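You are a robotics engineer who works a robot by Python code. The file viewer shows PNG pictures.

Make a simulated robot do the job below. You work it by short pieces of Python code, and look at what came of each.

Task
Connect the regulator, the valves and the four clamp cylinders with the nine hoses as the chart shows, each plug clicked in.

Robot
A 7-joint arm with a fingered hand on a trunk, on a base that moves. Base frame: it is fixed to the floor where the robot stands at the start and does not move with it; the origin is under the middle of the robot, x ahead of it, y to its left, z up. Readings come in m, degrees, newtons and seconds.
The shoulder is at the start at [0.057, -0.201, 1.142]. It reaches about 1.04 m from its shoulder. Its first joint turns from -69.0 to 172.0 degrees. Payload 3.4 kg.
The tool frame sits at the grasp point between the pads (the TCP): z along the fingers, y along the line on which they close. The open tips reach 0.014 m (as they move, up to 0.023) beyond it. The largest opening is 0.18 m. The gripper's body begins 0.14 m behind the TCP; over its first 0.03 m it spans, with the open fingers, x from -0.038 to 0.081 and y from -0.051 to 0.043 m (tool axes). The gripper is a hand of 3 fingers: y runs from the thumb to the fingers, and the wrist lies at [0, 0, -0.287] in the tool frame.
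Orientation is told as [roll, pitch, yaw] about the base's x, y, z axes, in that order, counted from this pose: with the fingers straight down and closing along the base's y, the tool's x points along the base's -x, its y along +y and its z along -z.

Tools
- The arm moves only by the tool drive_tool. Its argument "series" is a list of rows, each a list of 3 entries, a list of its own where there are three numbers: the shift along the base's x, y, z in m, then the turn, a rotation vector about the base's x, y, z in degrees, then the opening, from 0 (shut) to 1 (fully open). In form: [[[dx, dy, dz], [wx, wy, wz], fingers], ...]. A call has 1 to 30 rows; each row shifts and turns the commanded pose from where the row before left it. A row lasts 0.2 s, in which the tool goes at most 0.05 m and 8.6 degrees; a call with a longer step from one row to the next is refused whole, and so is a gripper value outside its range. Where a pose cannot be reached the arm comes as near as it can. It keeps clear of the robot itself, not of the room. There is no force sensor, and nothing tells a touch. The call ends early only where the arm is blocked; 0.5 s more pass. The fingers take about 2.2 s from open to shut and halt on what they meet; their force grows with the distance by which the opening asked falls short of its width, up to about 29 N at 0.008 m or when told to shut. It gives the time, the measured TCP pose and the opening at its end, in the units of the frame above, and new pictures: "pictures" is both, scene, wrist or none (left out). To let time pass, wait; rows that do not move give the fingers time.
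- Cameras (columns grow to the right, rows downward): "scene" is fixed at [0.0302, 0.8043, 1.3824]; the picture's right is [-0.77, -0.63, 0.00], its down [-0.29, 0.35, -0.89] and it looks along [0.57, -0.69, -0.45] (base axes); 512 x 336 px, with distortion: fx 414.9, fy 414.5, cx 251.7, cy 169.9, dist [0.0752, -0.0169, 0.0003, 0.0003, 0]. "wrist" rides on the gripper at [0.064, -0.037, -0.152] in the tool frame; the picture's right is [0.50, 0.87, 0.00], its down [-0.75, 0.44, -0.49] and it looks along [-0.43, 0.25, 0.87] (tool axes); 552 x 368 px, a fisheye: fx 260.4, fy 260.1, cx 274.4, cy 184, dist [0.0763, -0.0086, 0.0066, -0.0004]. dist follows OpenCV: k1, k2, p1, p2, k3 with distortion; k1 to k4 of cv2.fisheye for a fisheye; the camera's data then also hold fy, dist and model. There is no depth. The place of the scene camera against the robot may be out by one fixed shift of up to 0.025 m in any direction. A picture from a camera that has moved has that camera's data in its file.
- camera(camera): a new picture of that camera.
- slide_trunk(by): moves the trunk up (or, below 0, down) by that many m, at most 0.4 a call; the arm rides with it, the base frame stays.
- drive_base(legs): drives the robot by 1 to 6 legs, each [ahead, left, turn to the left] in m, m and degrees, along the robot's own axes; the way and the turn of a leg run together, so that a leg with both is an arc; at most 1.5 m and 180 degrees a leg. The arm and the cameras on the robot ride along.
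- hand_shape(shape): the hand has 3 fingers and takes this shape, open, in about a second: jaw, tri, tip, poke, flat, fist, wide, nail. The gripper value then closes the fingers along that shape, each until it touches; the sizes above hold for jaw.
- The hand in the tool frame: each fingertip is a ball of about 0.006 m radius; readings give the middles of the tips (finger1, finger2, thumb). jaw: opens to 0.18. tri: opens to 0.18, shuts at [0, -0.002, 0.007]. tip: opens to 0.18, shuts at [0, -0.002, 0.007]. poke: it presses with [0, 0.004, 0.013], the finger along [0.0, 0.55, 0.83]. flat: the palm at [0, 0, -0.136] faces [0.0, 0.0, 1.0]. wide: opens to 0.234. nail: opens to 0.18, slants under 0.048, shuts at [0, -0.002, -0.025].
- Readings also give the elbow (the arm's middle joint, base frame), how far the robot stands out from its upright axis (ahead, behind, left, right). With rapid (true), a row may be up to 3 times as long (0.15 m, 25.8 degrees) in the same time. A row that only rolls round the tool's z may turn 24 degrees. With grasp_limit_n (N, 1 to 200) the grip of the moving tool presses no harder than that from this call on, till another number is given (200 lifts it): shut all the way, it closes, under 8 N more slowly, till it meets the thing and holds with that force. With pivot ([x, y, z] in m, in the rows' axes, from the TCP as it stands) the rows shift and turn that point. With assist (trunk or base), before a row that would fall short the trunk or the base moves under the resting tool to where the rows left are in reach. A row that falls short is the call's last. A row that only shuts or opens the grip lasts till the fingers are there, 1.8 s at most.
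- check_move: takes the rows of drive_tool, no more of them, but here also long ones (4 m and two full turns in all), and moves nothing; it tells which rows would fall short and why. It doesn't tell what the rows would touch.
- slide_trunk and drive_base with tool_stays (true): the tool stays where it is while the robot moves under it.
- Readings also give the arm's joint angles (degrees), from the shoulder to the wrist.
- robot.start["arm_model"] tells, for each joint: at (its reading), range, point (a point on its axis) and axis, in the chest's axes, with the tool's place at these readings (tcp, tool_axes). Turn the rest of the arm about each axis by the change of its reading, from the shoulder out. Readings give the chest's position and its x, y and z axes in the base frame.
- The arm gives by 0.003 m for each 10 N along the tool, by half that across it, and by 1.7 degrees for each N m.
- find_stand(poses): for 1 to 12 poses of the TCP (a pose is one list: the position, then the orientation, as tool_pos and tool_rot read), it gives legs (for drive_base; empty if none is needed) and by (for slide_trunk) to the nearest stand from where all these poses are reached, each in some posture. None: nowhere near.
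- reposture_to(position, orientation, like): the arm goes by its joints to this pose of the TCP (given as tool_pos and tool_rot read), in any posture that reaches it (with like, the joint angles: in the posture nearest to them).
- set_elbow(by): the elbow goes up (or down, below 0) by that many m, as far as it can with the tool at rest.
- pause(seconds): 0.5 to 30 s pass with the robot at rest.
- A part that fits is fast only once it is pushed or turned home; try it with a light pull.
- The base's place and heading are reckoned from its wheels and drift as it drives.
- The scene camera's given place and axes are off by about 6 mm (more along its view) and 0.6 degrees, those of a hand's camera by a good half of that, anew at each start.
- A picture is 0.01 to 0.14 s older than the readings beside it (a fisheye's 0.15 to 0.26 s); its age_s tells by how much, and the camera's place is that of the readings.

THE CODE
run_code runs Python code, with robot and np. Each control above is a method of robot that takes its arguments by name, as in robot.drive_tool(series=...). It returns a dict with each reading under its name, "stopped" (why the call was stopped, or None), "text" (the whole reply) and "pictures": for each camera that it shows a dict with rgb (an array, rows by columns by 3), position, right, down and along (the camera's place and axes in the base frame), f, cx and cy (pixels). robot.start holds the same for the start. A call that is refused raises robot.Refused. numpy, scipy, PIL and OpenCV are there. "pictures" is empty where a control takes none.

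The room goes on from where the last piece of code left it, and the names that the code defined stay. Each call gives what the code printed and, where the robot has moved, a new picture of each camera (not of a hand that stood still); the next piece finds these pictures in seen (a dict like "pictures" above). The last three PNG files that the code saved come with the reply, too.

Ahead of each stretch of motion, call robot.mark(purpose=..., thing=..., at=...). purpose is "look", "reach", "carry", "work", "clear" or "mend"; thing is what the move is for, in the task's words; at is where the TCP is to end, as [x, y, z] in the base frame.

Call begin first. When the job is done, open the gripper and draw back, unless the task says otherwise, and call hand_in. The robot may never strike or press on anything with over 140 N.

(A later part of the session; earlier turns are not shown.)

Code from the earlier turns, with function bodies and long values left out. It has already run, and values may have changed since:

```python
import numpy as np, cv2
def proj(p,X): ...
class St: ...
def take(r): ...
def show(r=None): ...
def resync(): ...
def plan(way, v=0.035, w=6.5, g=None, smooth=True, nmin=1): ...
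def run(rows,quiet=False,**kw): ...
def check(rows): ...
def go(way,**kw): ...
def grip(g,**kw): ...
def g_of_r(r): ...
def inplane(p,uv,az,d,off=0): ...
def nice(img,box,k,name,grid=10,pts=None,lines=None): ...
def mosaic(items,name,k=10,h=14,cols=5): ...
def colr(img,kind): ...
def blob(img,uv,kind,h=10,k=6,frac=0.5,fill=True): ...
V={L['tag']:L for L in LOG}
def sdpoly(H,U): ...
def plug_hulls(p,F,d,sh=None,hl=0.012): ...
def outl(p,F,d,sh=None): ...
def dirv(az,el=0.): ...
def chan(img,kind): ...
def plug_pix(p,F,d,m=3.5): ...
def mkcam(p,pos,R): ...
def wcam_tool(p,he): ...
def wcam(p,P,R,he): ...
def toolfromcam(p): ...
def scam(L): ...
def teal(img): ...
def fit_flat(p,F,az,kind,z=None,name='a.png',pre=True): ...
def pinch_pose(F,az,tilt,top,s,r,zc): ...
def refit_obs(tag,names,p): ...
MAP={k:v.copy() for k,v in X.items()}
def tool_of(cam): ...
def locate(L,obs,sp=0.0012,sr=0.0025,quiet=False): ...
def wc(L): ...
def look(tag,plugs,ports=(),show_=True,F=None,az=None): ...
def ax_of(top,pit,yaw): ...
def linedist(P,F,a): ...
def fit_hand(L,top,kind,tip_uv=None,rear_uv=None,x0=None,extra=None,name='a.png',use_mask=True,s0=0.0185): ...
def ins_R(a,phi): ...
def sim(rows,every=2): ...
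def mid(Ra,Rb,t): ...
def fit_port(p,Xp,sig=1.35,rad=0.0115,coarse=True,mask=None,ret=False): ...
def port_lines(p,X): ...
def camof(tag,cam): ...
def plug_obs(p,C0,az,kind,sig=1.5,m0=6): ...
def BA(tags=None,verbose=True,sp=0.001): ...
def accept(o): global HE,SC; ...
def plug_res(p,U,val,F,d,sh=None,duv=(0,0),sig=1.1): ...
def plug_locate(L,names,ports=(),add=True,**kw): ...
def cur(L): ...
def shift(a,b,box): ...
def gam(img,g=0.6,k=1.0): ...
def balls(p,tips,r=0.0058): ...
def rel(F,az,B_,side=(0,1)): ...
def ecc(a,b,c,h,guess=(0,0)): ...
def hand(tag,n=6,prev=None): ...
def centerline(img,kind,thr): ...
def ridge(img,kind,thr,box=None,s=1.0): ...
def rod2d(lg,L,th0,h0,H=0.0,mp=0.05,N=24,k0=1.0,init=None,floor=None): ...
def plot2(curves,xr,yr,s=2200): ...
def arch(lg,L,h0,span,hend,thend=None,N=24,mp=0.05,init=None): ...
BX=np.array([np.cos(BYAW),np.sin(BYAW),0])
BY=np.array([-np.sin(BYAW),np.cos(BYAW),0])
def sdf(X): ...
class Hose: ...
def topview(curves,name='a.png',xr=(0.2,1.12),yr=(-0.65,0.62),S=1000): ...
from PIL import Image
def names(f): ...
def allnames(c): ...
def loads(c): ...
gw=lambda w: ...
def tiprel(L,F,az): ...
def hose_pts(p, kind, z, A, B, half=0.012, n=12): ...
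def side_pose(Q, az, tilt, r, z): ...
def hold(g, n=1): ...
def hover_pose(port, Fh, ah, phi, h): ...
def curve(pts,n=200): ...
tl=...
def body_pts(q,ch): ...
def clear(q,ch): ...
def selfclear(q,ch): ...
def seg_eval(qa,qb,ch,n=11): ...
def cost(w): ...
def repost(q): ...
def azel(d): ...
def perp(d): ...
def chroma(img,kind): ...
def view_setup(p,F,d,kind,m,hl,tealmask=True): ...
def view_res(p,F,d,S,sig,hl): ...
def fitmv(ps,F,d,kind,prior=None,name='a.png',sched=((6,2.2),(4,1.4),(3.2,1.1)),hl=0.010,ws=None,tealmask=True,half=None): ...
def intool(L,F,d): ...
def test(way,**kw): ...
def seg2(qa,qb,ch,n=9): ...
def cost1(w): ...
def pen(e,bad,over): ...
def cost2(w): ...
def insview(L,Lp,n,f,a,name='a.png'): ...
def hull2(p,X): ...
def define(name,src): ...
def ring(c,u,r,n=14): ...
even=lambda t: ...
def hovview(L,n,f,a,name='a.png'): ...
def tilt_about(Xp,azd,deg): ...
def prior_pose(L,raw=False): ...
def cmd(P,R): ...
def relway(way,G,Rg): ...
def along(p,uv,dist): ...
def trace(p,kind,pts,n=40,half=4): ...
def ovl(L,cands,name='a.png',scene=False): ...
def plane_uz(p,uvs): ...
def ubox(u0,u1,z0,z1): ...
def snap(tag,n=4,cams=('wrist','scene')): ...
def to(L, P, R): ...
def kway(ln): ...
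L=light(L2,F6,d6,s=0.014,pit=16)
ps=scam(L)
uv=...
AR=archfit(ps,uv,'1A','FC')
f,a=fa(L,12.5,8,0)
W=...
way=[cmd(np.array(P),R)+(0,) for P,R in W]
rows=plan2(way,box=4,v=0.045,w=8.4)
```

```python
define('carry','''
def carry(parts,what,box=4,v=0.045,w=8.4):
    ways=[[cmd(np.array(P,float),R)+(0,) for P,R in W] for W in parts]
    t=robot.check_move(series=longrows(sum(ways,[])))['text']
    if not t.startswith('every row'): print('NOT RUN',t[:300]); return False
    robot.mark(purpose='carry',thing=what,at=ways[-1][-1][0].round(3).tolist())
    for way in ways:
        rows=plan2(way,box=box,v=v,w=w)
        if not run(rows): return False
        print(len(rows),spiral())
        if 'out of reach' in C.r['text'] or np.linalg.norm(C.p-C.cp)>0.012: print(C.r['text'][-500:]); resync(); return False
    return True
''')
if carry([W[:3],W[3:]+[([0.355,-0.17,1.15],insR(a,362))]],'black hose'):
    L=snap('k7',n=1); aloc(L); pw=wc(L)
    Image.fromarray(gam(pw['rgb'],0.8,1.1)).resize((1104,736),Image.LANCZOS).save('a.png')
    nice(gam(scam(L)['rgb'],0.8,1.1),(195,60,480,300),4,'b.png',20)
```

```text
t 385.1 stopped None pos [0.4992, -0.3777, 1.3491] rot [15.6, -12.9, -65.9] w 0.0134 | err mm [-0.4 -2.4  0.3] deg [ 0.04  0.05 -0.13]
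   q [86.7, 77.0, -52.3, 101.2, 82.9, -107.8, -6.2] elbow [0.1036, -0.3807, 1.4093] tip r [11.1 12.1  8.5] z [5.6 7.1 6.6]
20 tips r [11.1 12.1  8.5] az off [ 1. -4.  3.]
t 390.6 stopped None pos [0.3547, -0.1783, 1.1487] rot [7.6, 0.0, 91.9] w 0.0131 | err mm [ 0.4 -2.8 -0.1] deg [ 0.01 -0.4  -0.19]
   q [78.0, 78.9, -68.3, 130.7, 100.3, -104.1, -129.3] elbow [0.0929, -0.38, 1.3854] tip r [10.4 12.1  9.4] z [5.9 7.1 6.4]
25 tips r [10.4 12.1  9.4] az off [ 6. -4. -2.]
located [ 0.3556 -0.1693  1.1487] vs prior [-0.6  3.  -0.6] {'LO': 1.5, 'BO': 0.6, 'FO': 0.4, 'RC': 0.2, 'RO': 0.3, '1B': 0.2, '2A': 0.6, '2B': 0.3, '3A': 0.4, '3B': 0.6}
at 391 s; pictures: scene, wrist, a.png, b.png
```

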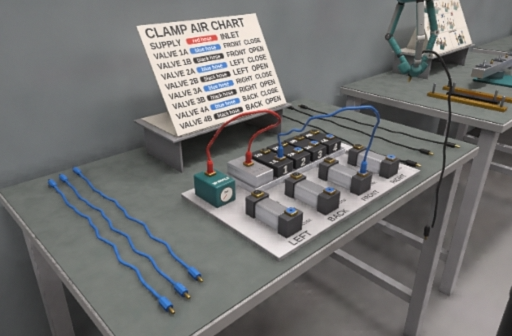

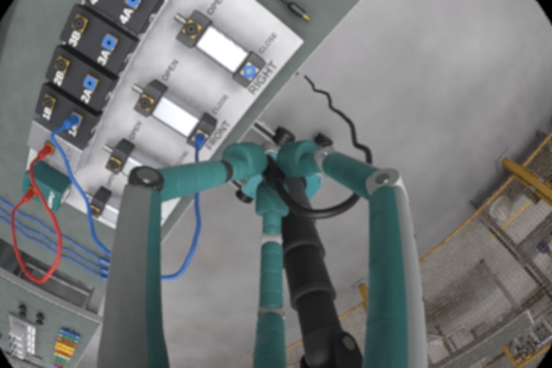

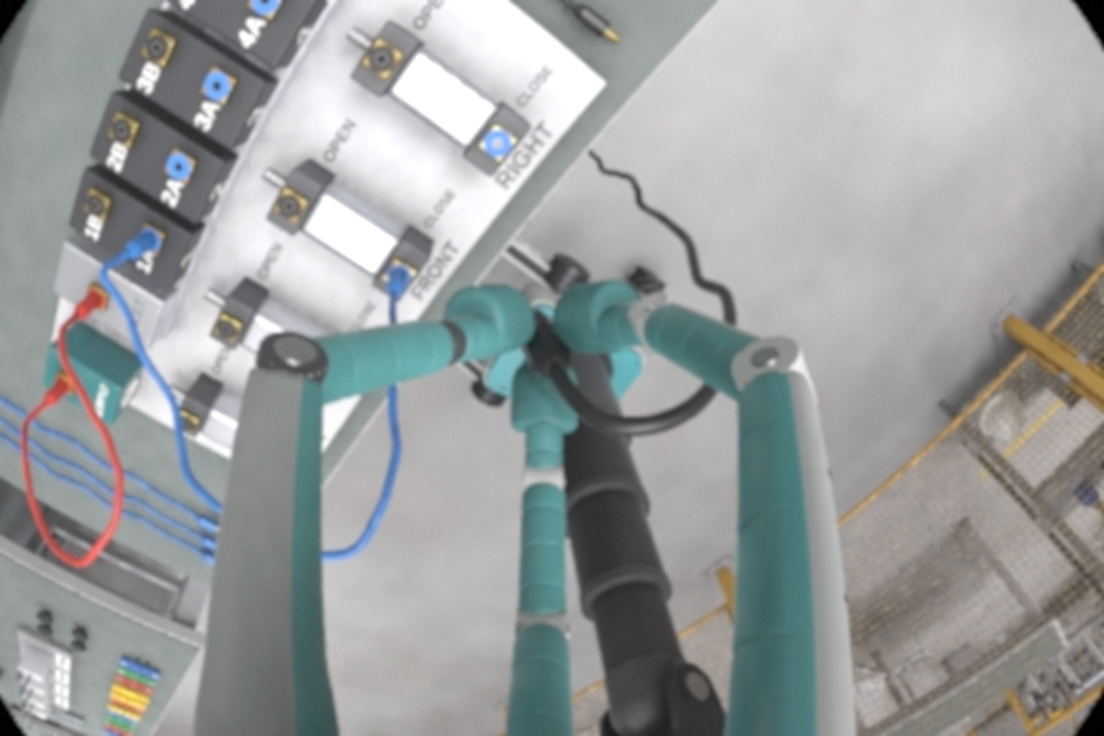

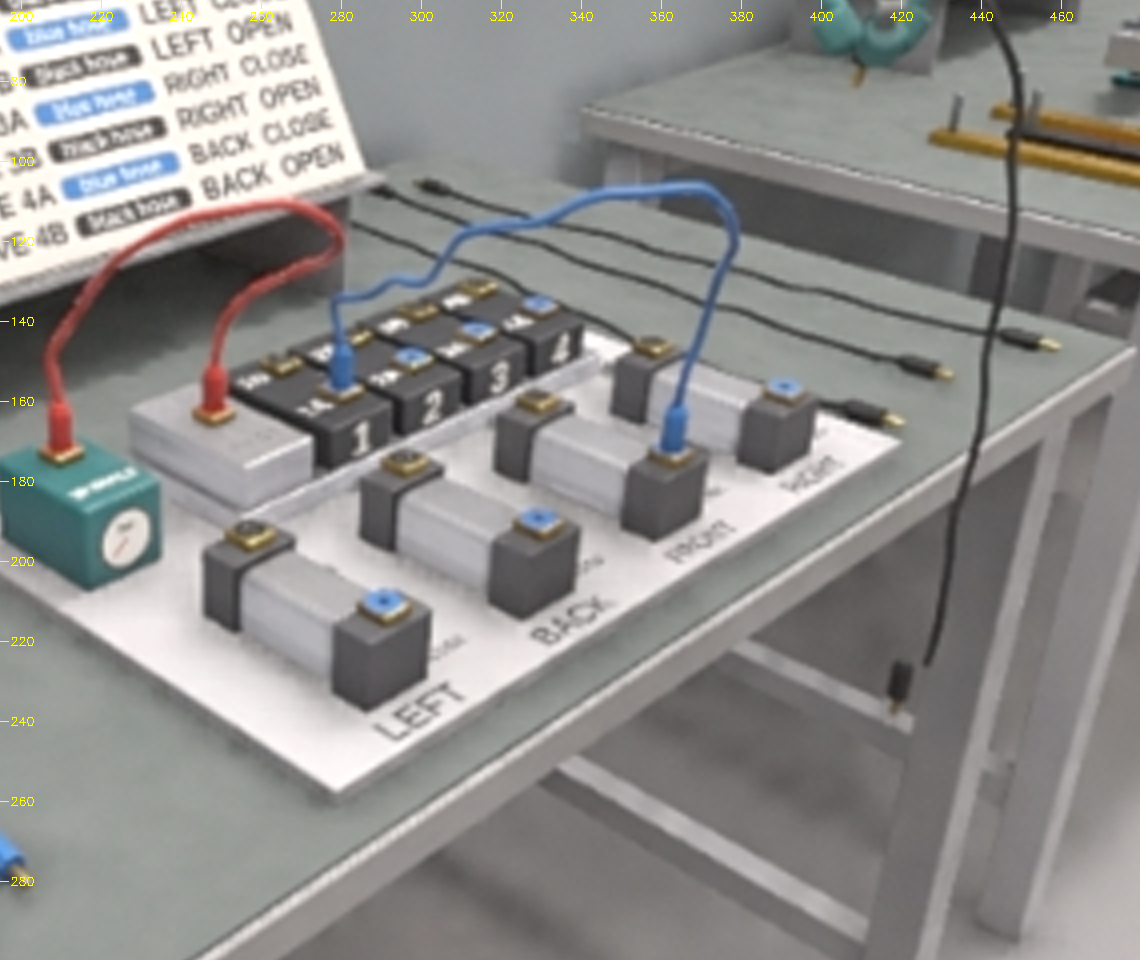

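```python
f,a=fa(L,13,12,0)
if carry([[([0.40,-0.118,1.13],insR(a,366)),([0.54,-0.08,1.06],insR(a,372)),([0.635,-0.035,1.005],insR(a,374)),hov('1B',f,a,374)]],'black hose',box=3,v=0.035):
    run(hold(0,1),quiet=True)
    L=snap('k8',n=2); aloc(L); ovl2(L,[(f,a)],k=11,g=0.5); hovview(L,'1B',f,a,name='b.png')
```

```text
t 398.9 stopped None pos [0.6538, -0.0146, 0.9723] rot [11.6, 0.1, 103.8] w 0.0128 | err mm [-2.7 -0.7  1. ] deg [-0.   -0.41 -0.29]
   q [74.6, 18.1, -79.7, 50.7, 78.5, -95.9, -161.9] elbow [0.3551, -0.1, 1.3009] tip r [10.4 12.2  9.4] z [5.9 5.8 6.4]
15 tips r [10.4 12.2  9.4] az off [ 6. -4. -2.]
located [ 0.6568 -0.0092  0.9742] vs prior [1.1 0.9 0.5] {'LO': 1.2, 'BC': 1.4, 'RO': 0.5, '2A': 1.0, '2B': 0.8, '3A': 0.5, '3B': 1.0, '4A': 0.5}
at 401 s; pictures: scene, wrist, a.png, b.png
```

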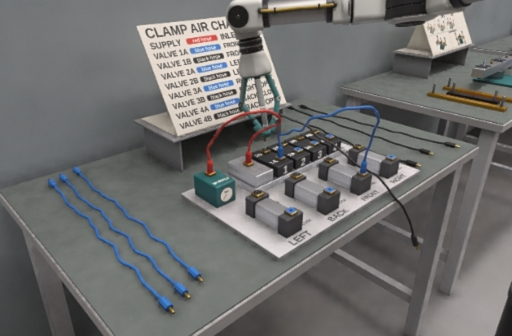

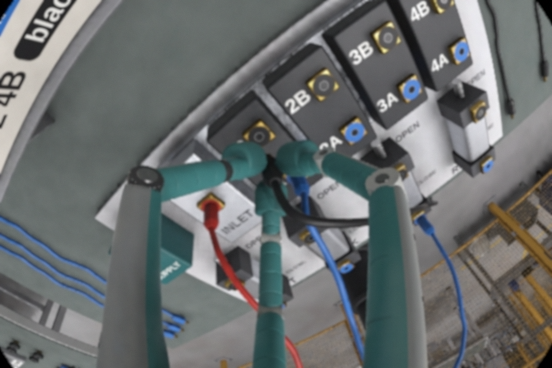

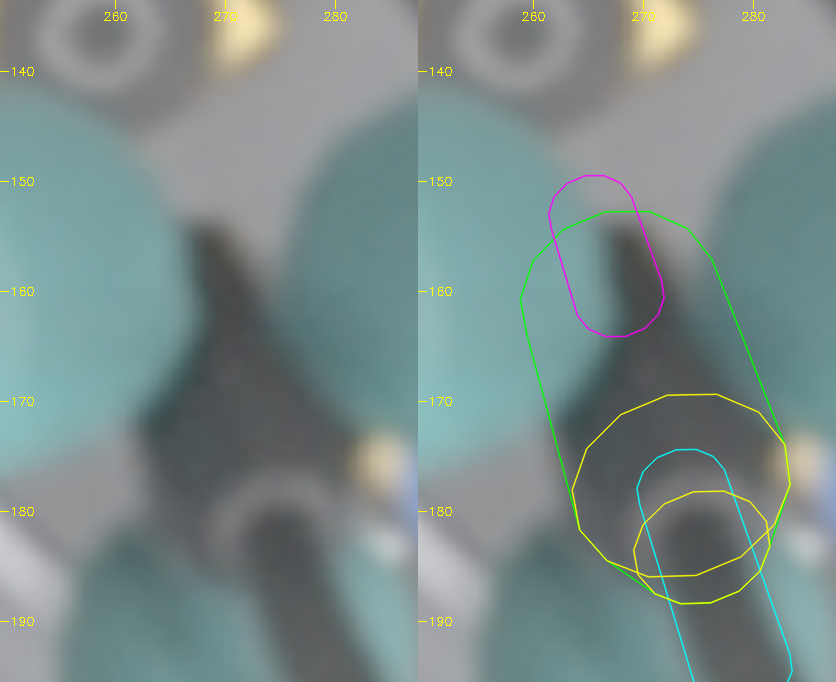

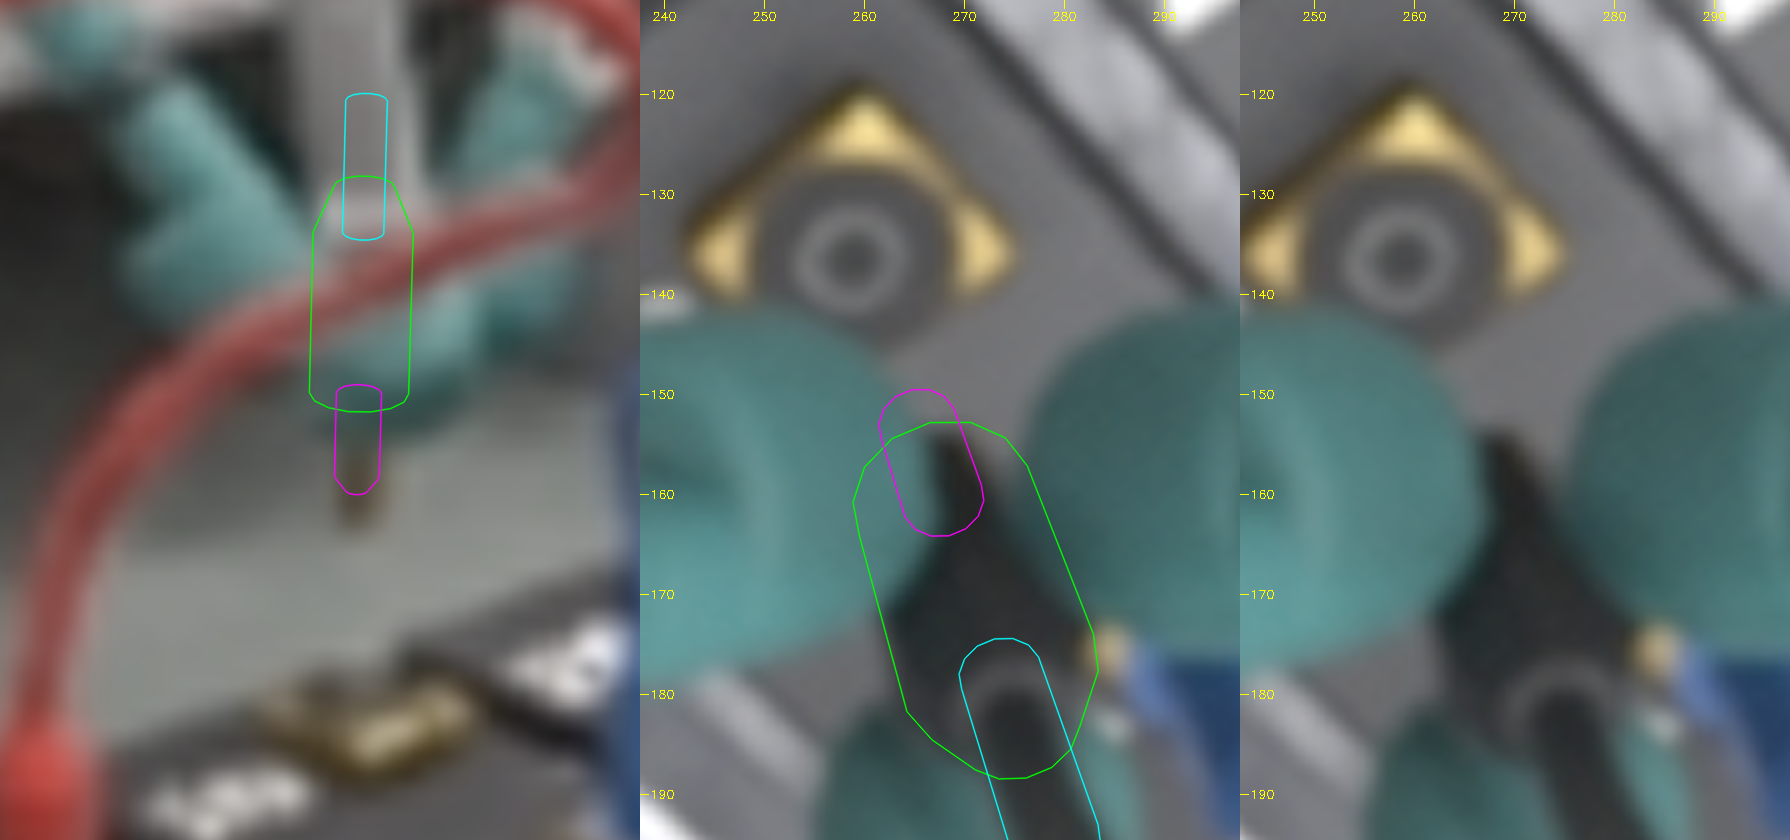

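```python
define('edgefit','''
def edgefit(L,edges=(),end=None,tip=None,stip=None,x0=(13,14,0),so=0.6,ps=None,ssig=0.6,sy=8.):
    # edges: points on the body's outline; end: centre of the plug's rear face; tip: far end of the stem outline; stip: stem tip in the scene picture
    p=wc(L); Pt,Rt=cur(L); E=np.array(edges,float); ps=ps or scam(L)
    def fun(x):
        f,a=fa2(L,x[0],x[1],x[2],x[3:5]); F,d=Pt+Rt@f,Rt@a; out=[x[3:5]/so,[(x[2]-x0[2])/sy,(x[1]-x0[1])/15,(x[0]-x0[0])/3]]
        if len(E): out.append(sdp(plug_hulls(p,F,d)[0],E)/0.7)
        if end is not None: out.append((proj(p,F-d*SH['L2'])[0]-end)/0.5)
        if tip is not None:
            r_=proj(p,F-d*SH['L1'])[0]; t_=proj(p,F+d*SH['sl'])[0]; e=(t_-r_)/np.linalg.norm(t_-r_)
            U=proj(p,np.vstack([ring(F+d*(SH['sl']-0.002),d,SH['sr'],24),ring(F+d*SH['sl'],d,SH['sr']*0.5,24)])); out.append((t_+e*((U-t_)@e).max()-tip)/0.4)
        if stip is not None: out.append((proj(ps,F+d*SH['sl'])[0]-stip)/[ssig,ssig*1.5])
        return np.concatenate(out)
    r=least_squares(fun,np.r_[x0,0,0],jac=lambda x:np.array([(fun(x+e)-fun(x-e))/0.2 for e in np.eye(5)*0.1]).T); x=r.x
    f,a=fa2(L,x[0],x[1],x[2],x[3:5]); print('s %.1f pitch %.1f yaw %.1f off'%tuple(x[:3]),x[3:].round(1),'f',(f*1e3).round(1),'res',r.fun.round(1)); return f,a
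''')
nice(gam(wc(L)['rgb'],0.55,2.0),(252,144,292,196),16,'c.png',5)
f1,a1=edgefit(L,edges=[(267.5,153.3),(270,154.5),(272.3,159.5),(262,173),(263.3,181),(281,174)],end=(275.3,182.2))
f2,a2=inhand2(L,'k',f1,a1,name=None,scene=False)
ovl2(L,[(f1,a1),(f2,a2)],g=0.5); hovview(L,'1B',f1,a1,name='b.png')
```

```text
s 14.8 pitch 15.2 yaw -4.2 off [-1.1 -0.6] f [-2.7 -3.4 20.7] res [-1.8 -1.  -0.5  0.1  0.6  0.2 -0.  -2.1 -2.5  0.5 -1.3  0.2 -0.4]
F [ 0.6529 -0.0032  0.9431] az,el [108.5 -77.1] sd [0.9 0.4 1.1] [3.  4.9] rad/off [ 0.03 -0.    0.  ] cost 53
tips s [29.2 24.2 24. ] dist [10.4  9.9  9.9] f [-6.7 -4.  31. ] pitch 10.5 yaw -12.8
at 401 s; pictures: c.png, a.png, b.png
```

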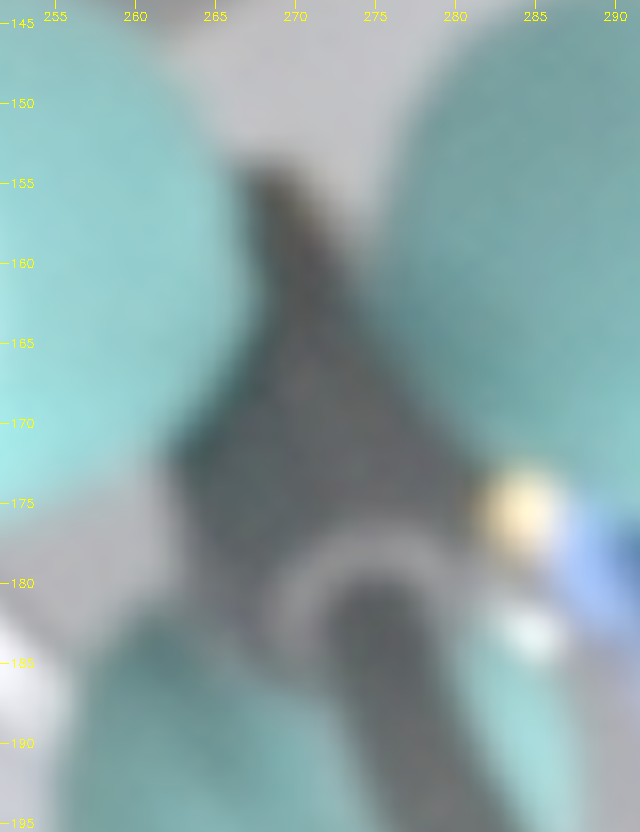

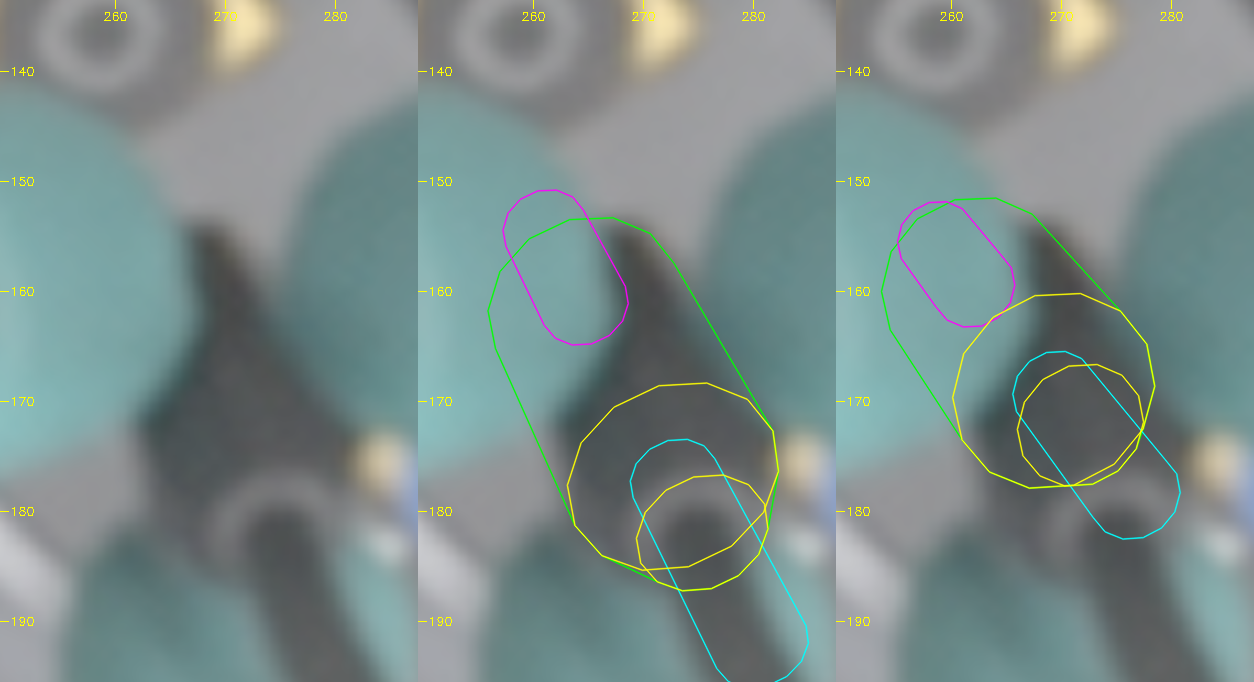

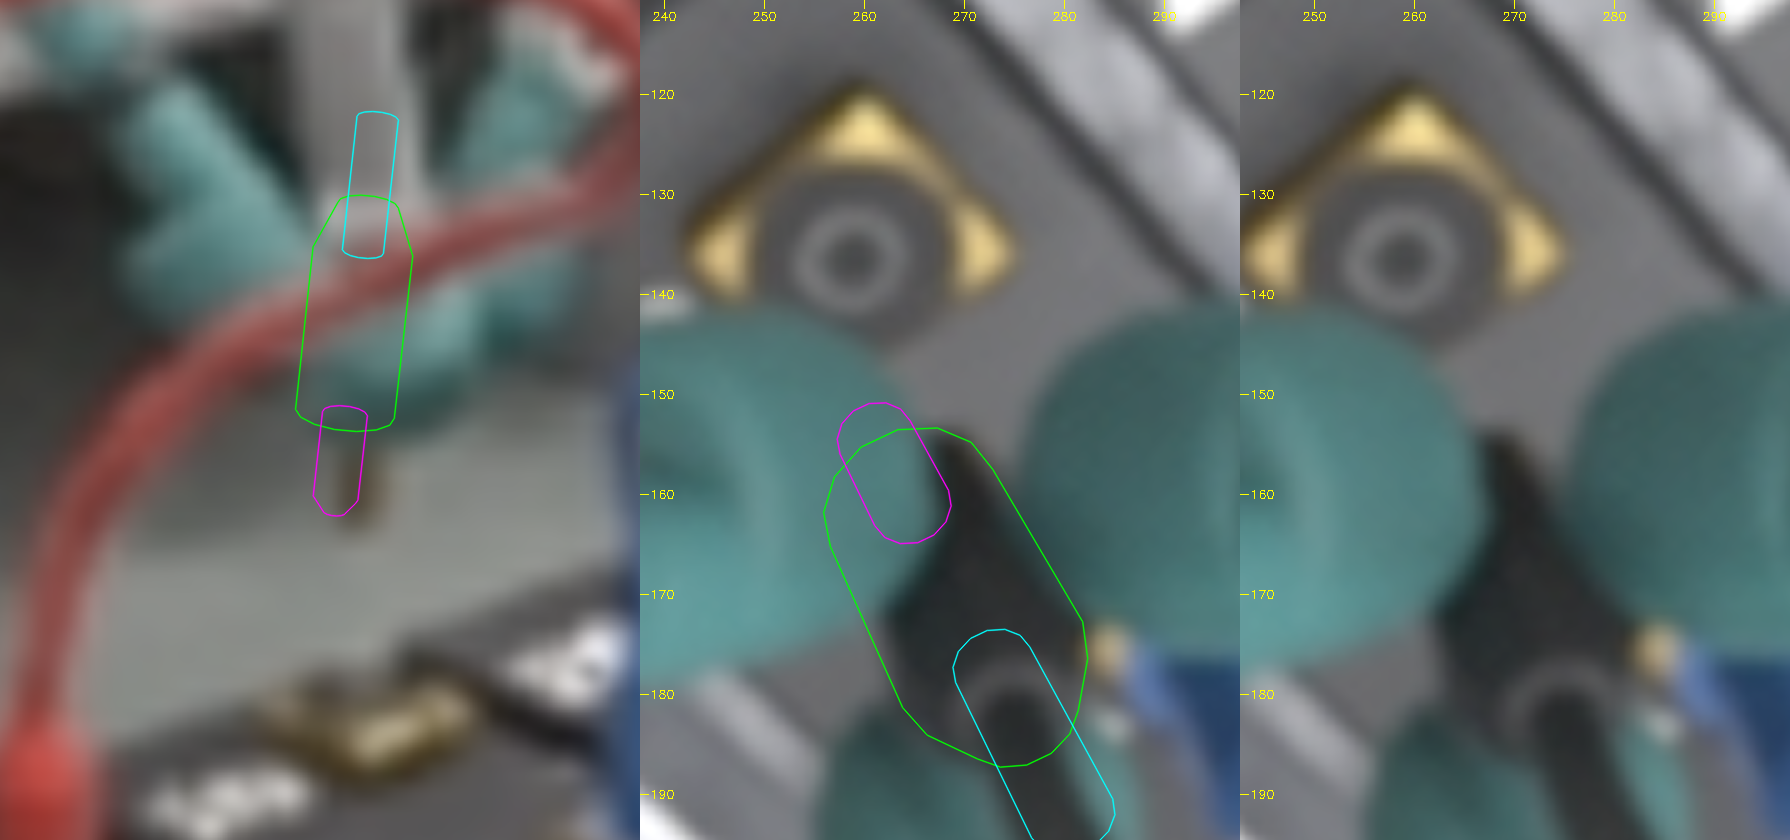

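```python
L8=snap('k8b',n=8); L8['P'],L8['Rt']=L['P'],L['Rt']; L=L8
ps=scam(L); Pt,Rt=cur(L)
f1,a1=edgefit(L,edges=[(269,154),(262,173),(263.3,181),(281.5,174)],end=(275.3,182.2),x0=(13,12,0))
def sview(L,n,cands,name='b.png',ps=None):
    ps=ps or scam(L); Pt,Rt=cur(L); c=proj(ps,MAP[n])[0].astype(int); box=(c[0]-14,c[1]-30,c[0]+14,c[1]+7); im=gam(ps['rgb'],0.7,1.2)
    sq=np.array([MAP[n]+0.0102*(BX*i+BY*j) for i,j in ((1,1),(1,-1),(-1,-1),(-1,1),(1,1))])
    H=cap_hulls(ps,Pt,Rt,0.011,tips=L['tips'])
    Image.fromarray(np.hstack([nice(im,box,20,None,5)]+[nice(im,box,20,None,5,lines=outl(ps,Pt+Rt@f,Rt@a)+[(proj(ps,sq),(255,255,0))]+[(np.vstack([h,h[:1]]),(255,128,0)) for h in H[0::3]]) for f,a in cands])).save(name)
sview(L,'1B',[(f1,a1)]); ovl2(L,[(f1,a1)],g=0.5,gain=1.6)
```

```text
s 13.2 pitch 9.7 yaw -2.9 off [-0.3 -0.2] f [-1.5 -1.5 19.4] res [-0.5 -0.3 -0.4 -0.2  0.1 -0.2 -0.5  0.7 -1.5 -0.9  0.1]
at 406 s; pictures: b.png, a.png
```

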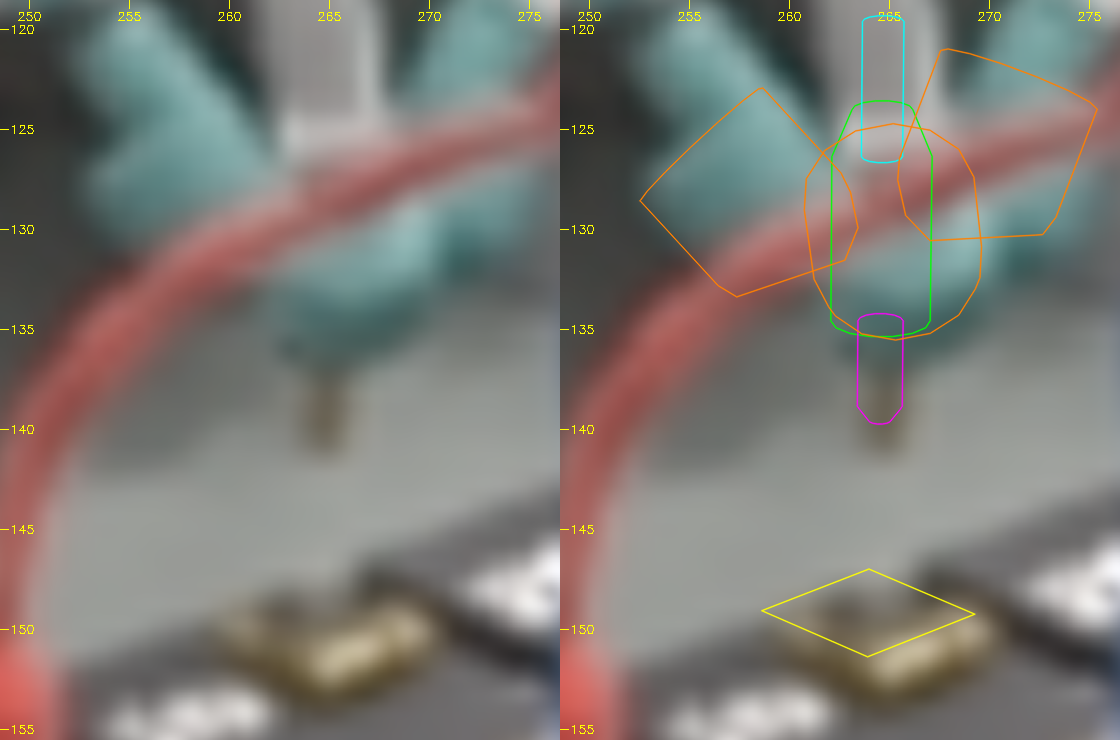

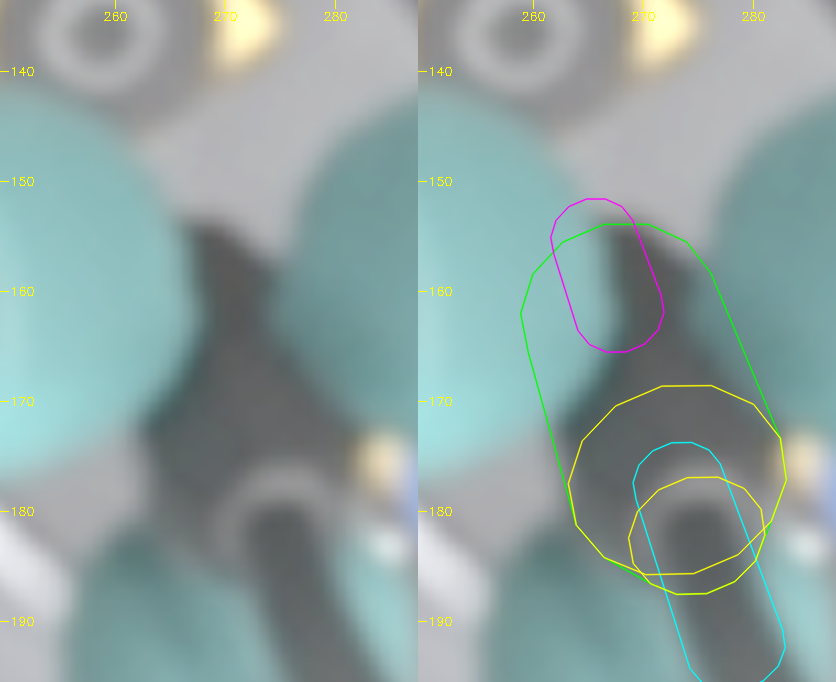

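```python
define('enter','''
def enter(L,n,f,a,X,what,dep=0.008):
    global INS
    INS=dict(L=L,n=n,f=f,a=a,X=X,what=what)
    P3,R3=ins_cmd(L,f,a,X,0.005)
    assert np.linalg.norm(P3-C.cp)<0.06
    robot.mark(purpose='work',thing=what,at=(P3-UP*0.019).round(3).tolist())
    w=[(P3+UP*0.011,R3,0),(P3,R3,0)] if C.cp[2]>P3[2]+0.013 else [(P3,R3,0)]
    run(plan(w,v=0.007,w=3)+hold(0,1)); INS['e0']=C.p-C.cp
    L1=snap('in3',n=2); aloc(L1,skip=(n,)); Pt,Rt=cur(L1); e=Pt+Rt@(f+a*SH['sl'])-X; print('above: tip rel port',(e*1e3).round(1),'lean %.1f'%(90+azel(Rt@a)[1]))
    assert np.linalg.norm(e[:2])<0.005 and 0.001<e[2]<0.011
    INS['L']=L1; P8=C.cp-e-UP*dep; m=C.cp-np.r_[e[:2],min(0.003,e[2]*0.6)]
    run([[(m-C.cp).tolist(),[0,0,0],0]]+[[((P8-m)/3).tolist(),[0,0,0],0]]*3+hold(0,1)); print(spiral(),'| err change',((C.p-C.cp-INS['e0'])*1e3).round(1))
    L2=snap('in8',n=2); aloc(L2,skip=(n,)); INS['L8']=L2
    Pt,Rt=cur(L2); print('tip rel port',((Pt+Rt@(f+a*SH['sl'])-X)*1e3).round(1))
    insview(L2,L1,n,f,a); ovl2(L2,[(f,a)],name='b.png',g=0.5,gain=1.4)
''')
f1,a1=edgefit(L,edges=[(269,154),(274.5,157),(262,173),(263.3,181),(281.5,174)],end=(275.3,182.2),stip=(263.9,140.0),x0=(13,12,0))
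X=port_seen(L,'1B'); print((X-MAP['1B'])*1e3)
enter(L,'1B',f1,a1,X,'black hose plug into valve 1B')
```

```text
s 13.5 pitch 10.7 yaw -3.2 off [-0.5 -0.2] f [-1.8 -1.8 19.7] res [-0.8 -0.4 -0.4 -0.1  0.2 -0.3 -0.1 -0.9  0.7 -1.4 -0.6  0.   0.6 -0.4]
[-0.16550077  0.69336072  0.        ]
t 408.2 stopped None pos [0.6556, -0.0149, 0.947] rot [10.9, 3.0, 104.2] w 0.014 | err mm [-1.6 -1.8 -0.6] deg [ 0.29 -0.15  0.15]
   q [73.0, 17.0, -81.3, 50.4, 75.5, -93.5, -160.8] elbow [0.3515, -0.0936, 1.2887] tip r [10.4 11.2  9.4] z [5.9 7.  6.4]
located [ 0.659  -0.0084  0.9492] vs prior [1.4 1.3 1.1] {'LO': 0.1, 'FO': 0.8, 'RO': 0.2, '2A': 1.1, '2B': 0.8, '3A': 0.5, '3B': 1.2, '4A': 0.4}
above: tip rel port [1.4 0.2 3.7] lean 0.3
t 413.5 stopped None pos [0.6547, -0.015, 0.9383] rot [10.7, 3.2, 104.2] w 0.0133 | err mm [-1.1 -1.6  2.3] deg [ 0.14 -0.39  0.16]
   q [73.1, 16.9, -83.6, 50.0, 76.9, -91.8, -160.7] elbow [0.3534, -0.0929, 1.2887] tip r [10.4 11.2  9.4] z [5.9 7.  6.4]
tips r [10.4 11.2  9.4] az off [ 6. -4. -2.] | err change [0.5 0.1 2.9]
located [ 0.6571 -0.0083  0.9397] vs prior [1.3 1.2 0.9] {'FO': 0.6, 'RO': 0.5, '2A': 0.8, '2B': 1.0, '3A': 0.5, '3B': 1.3, '4A': 0.5}
tip rel port [-0.5  0.2 -5.8]
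at 414 s; pictures: scene, wrist, a.png, b.png
```

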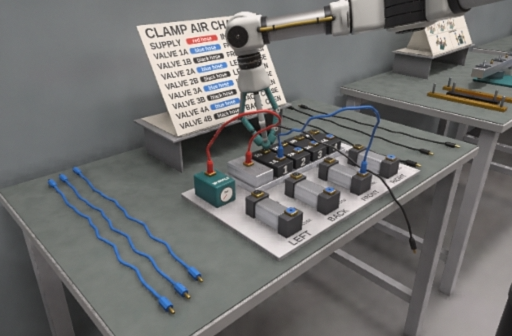

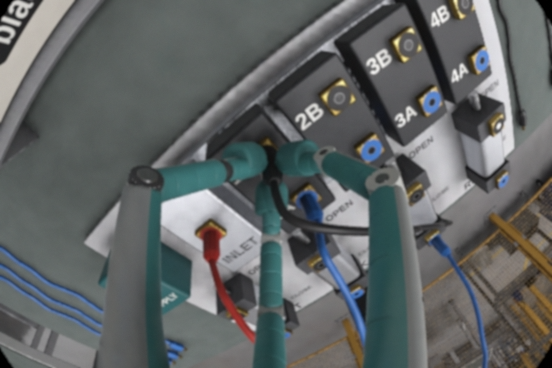

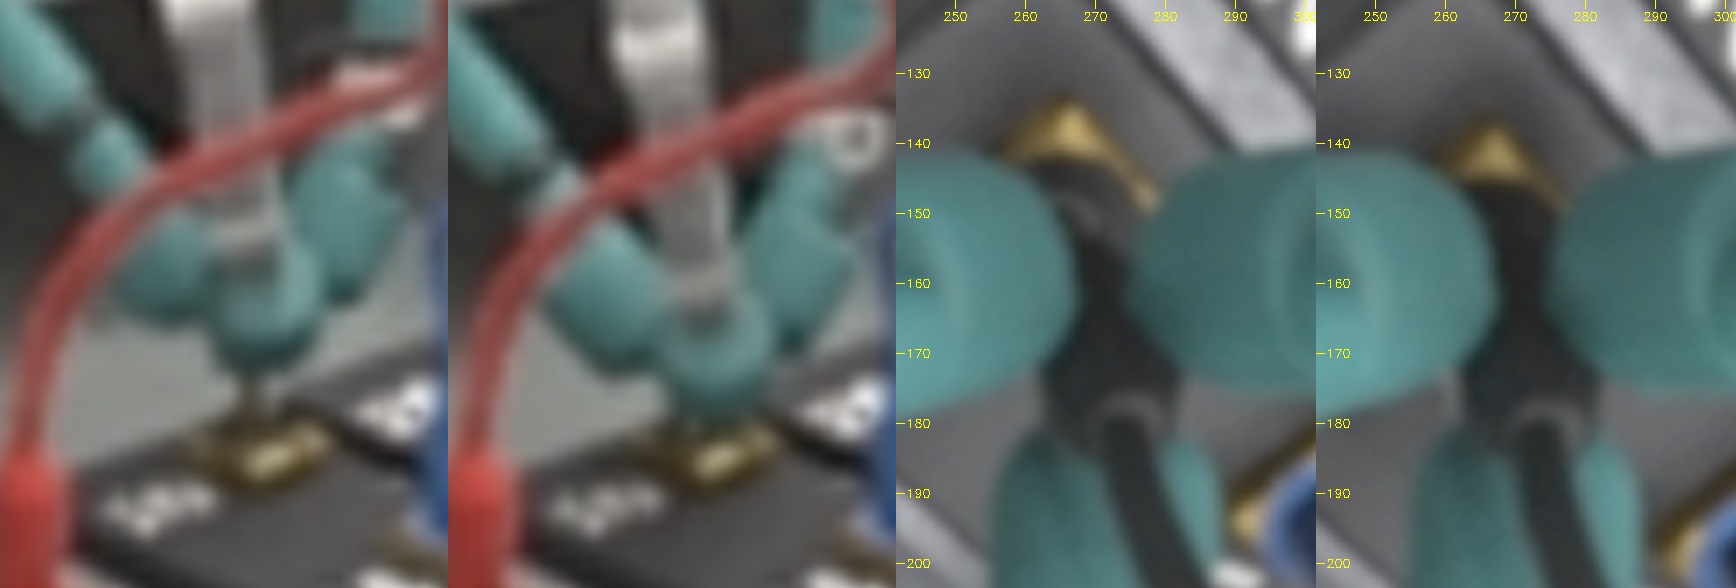

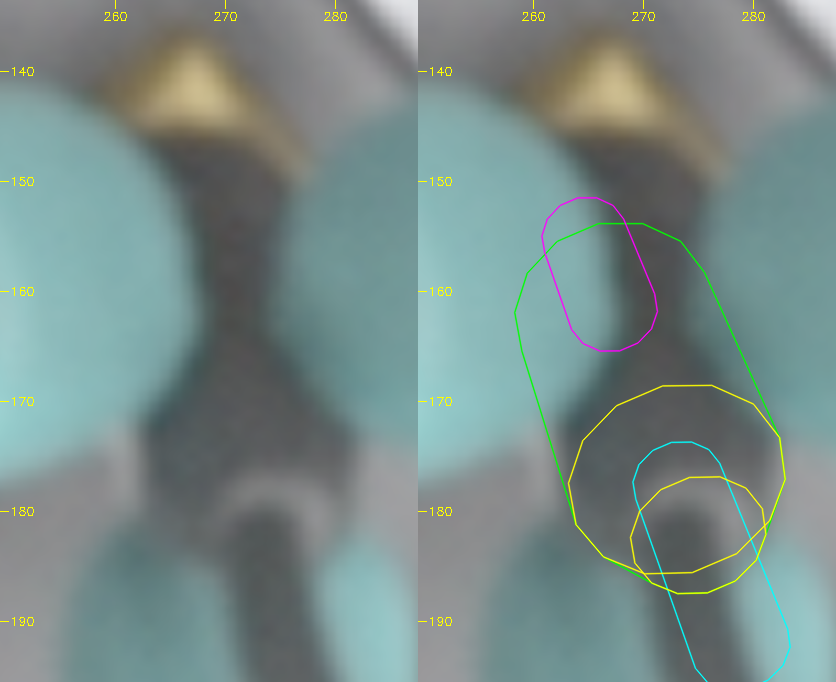

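```python
press(extra=0.0075)
```

```text
t 415.4 stopped None pos [0.6552, -0.0156, 0.9299] rot [10.6, 3.2, 104.1] w 0.0146 | err mm [-0.6 -2.2  7.4] deg [ 0.17 -0.49  0.07]
   q [72.6, 15.7, -83.7, 47.5, 76.6, -90.9, -161.8] elbow [0.3525, -0.0826, 1.2875] tip r [10.4 12.3  9.3] z [5.9 6.3 5.7]
tips r [10.4 12.3  9.3] az off [ 6. -5.  4.] | pressed by [ 1.  -0.5  8. ]
t 417.0 stopped None pos [0.6548, -0.0159, 0.9327] rot [10.8, 3.0, 104.2] w 0.0145 | err mm [-1.  -2.5 -2.9] deg [ 0.31 -0.24  0.16]
   q [72.7, 16.9, -83.3, 50.2, 76.5, -91.6, -160.7] elbow [0.3534, -0.0911, 1.2868] tip r [10.4 11.4  9.9] z [5.9 6.8 6. ]
tips r [10.4 11.4  9.9] az off [ 6. -4. -1.] | pulled by [ 0.6 -0.8 -2.2] hand rose 2.8 of 13.0
located [ 0.6572 -0.0092  0.9342] vs prior [0.8 1.1 0.6] {'FO': 0.8, 'RO': 0.6, '2A': 0.9, '2B': 0.9, '3A': 0.6, '3B': 1.3, '4A': 0.6}
tip rel port [ -0.4  -0.6 -11.3]
at 417 s; pictures: scene, wrist, a.png, b.png
```

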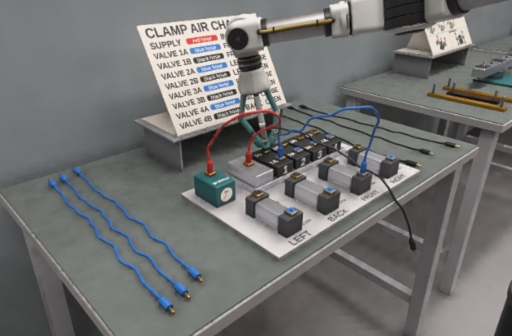

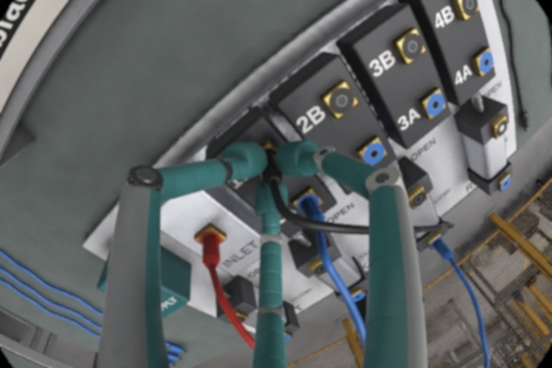

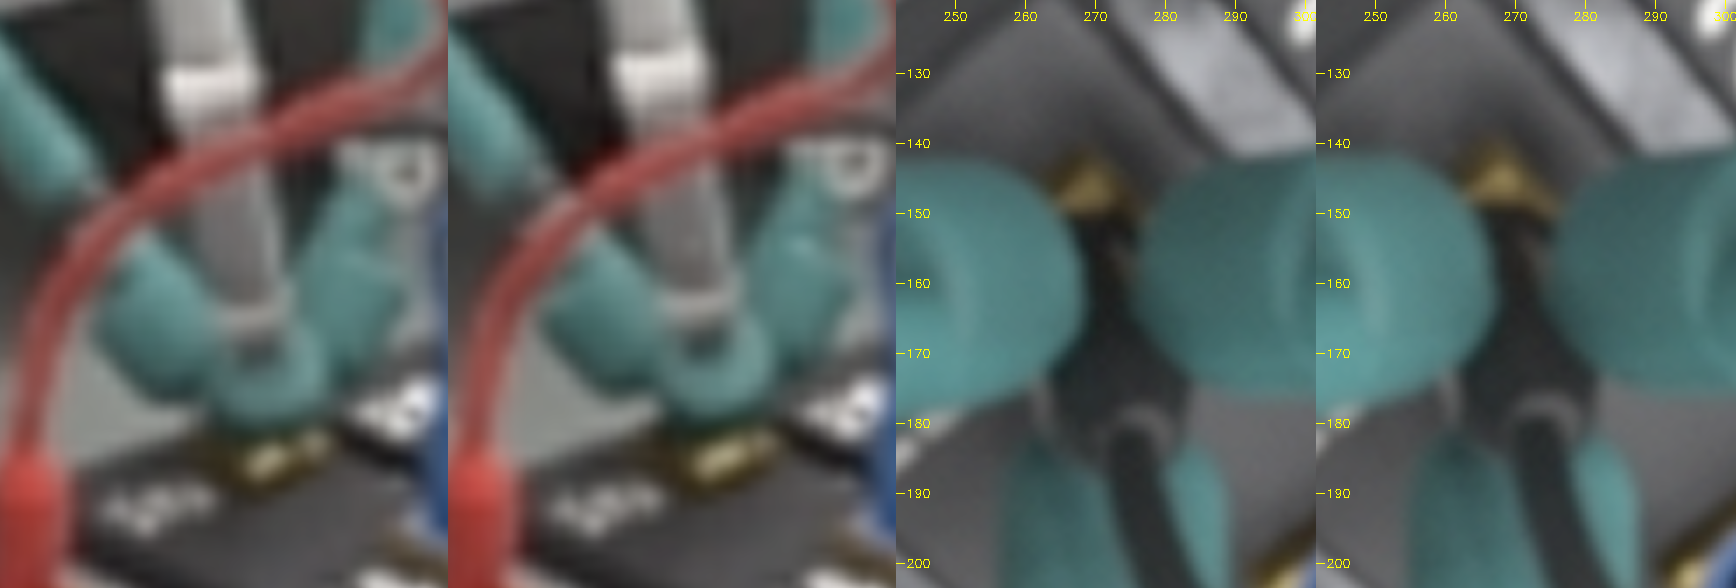

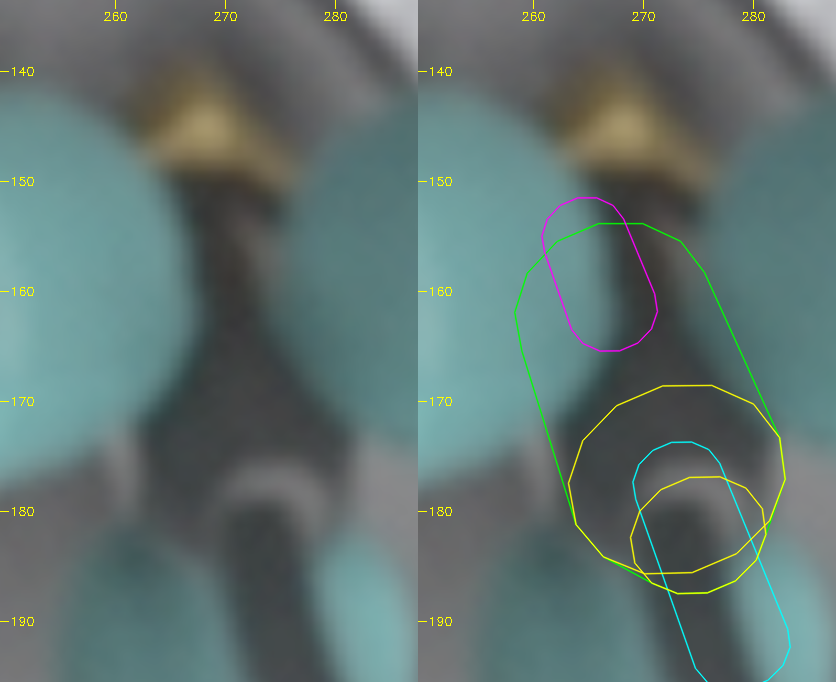

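```python
define('pullmore','''
def pullmore(mm=3.5):
    n,f,a,X=[INS[k] for k in ('n','f','a','X')]; z0=C.p[2]
    run(plan([(C.cp+UP*mm*1e-3,C.cR,0)],v=0.004)+hold(0,1)); e2=C.p-C.cp-INS['e0']; INS['back']=min(e2[2],0)
    print(spiral(),'| pulled by',(e2*1e3).round(1),'hand rose %.1f of %.1f'%((C.p[2]-z0)*1e3,mm))
    L4=snap('inL',n=2); insview(L4,INS['LL'],n,f,a); INS['LL']=L4
''')
pullmore()
```

```text
t 418.0 stopped None pos [0.6541, -0.0149, 0.9353] rot [10.7, 3.1, 104.1] w 0.0145 | err mm [-1.7 -1.5 -3.8] deg [ 0.24 -0.36  0.06]
   q [72.8, 17.3, -83.2, 51.0, 76.5, -91.9, -160.2] elbow [0.3536, -0.0954, 1.2867] tip r [ 9.3 11.4  9.9] z [5.1 6.8 6. ]
tips r [ 9.3 11.4  9.9] az off [-0. -4. -1.] | pulled by [-0.1  0.2 -3.1] hand rose 2.6 of 3.5
at 418 s; pictures: scene, wrist, a.png
```

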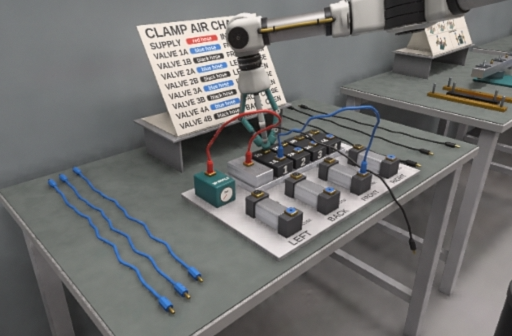

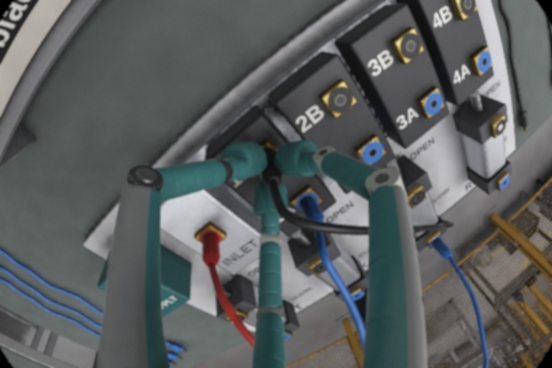

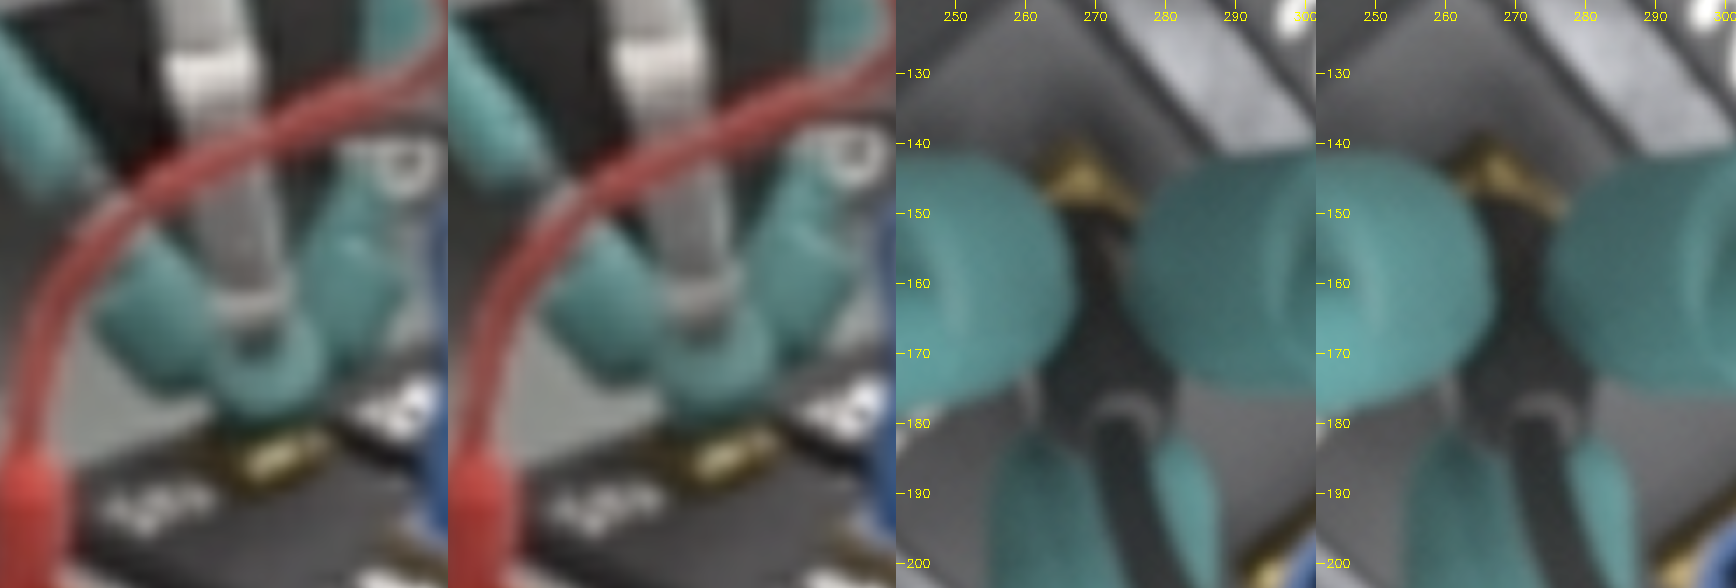

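```python
define('seatview','''
def seatview(Ls,n,X,name='a.png',g=0.5,gain=1.6):
    ims=[]
    for L in Ls:
        if 'P' not in L: aloc(L,skip=(n,))
        p=wc(L); sq=np.array([X+0.0102*(BX*i+BY*j) for i,j in ((1,1),(1,-1),(-1,-1),(-1,1),(1,1))])
        ex=[(lambda U:(np.vstack([U,U[:1]]),(255,255,0)))(proj(p,ring(X+UP*l,UP,r,24))) for l,r in ((SH['L1'],SH['a']),(SH['L2'],SH['b']))]
        ims.append(nice(gam(p['rgb'],g,gain),(252,134,290,196),11,None,10,lines=ex+[(proj(p,sq),(255,0,255))]))
    Image.fromarray(np.hstack(ims)).save(name)
''')
seatview([INS['L8'],INS['LP'],INS['LL']],'1B',X)
seatview([V['h5'],V['h6']],'1A',MAP['1A']+[0.0003,0.0005,0],name='b.png',g=0.7,gain=1.2)
```

```text
located [ 0.658  -0.0086  0.9324] vs prior [-0.3  1.5  1.6] {'FO': 0.6, '2A': 0.8, '2B': 0.9, '3A': 0.8, '3B': 1.1, '4A': 1.0}
located [ 0.6572 -0.0091  0.9364] vs prior [0.9 0.2 1.1] {'FO': 0.8, 'RO': 0.5, '2A': 0.9, '2B': 1.1, '3A': 0.5, '3B': 1.3, '4A': 0.6}
at 418 s; pictures: a.png, b.png
```

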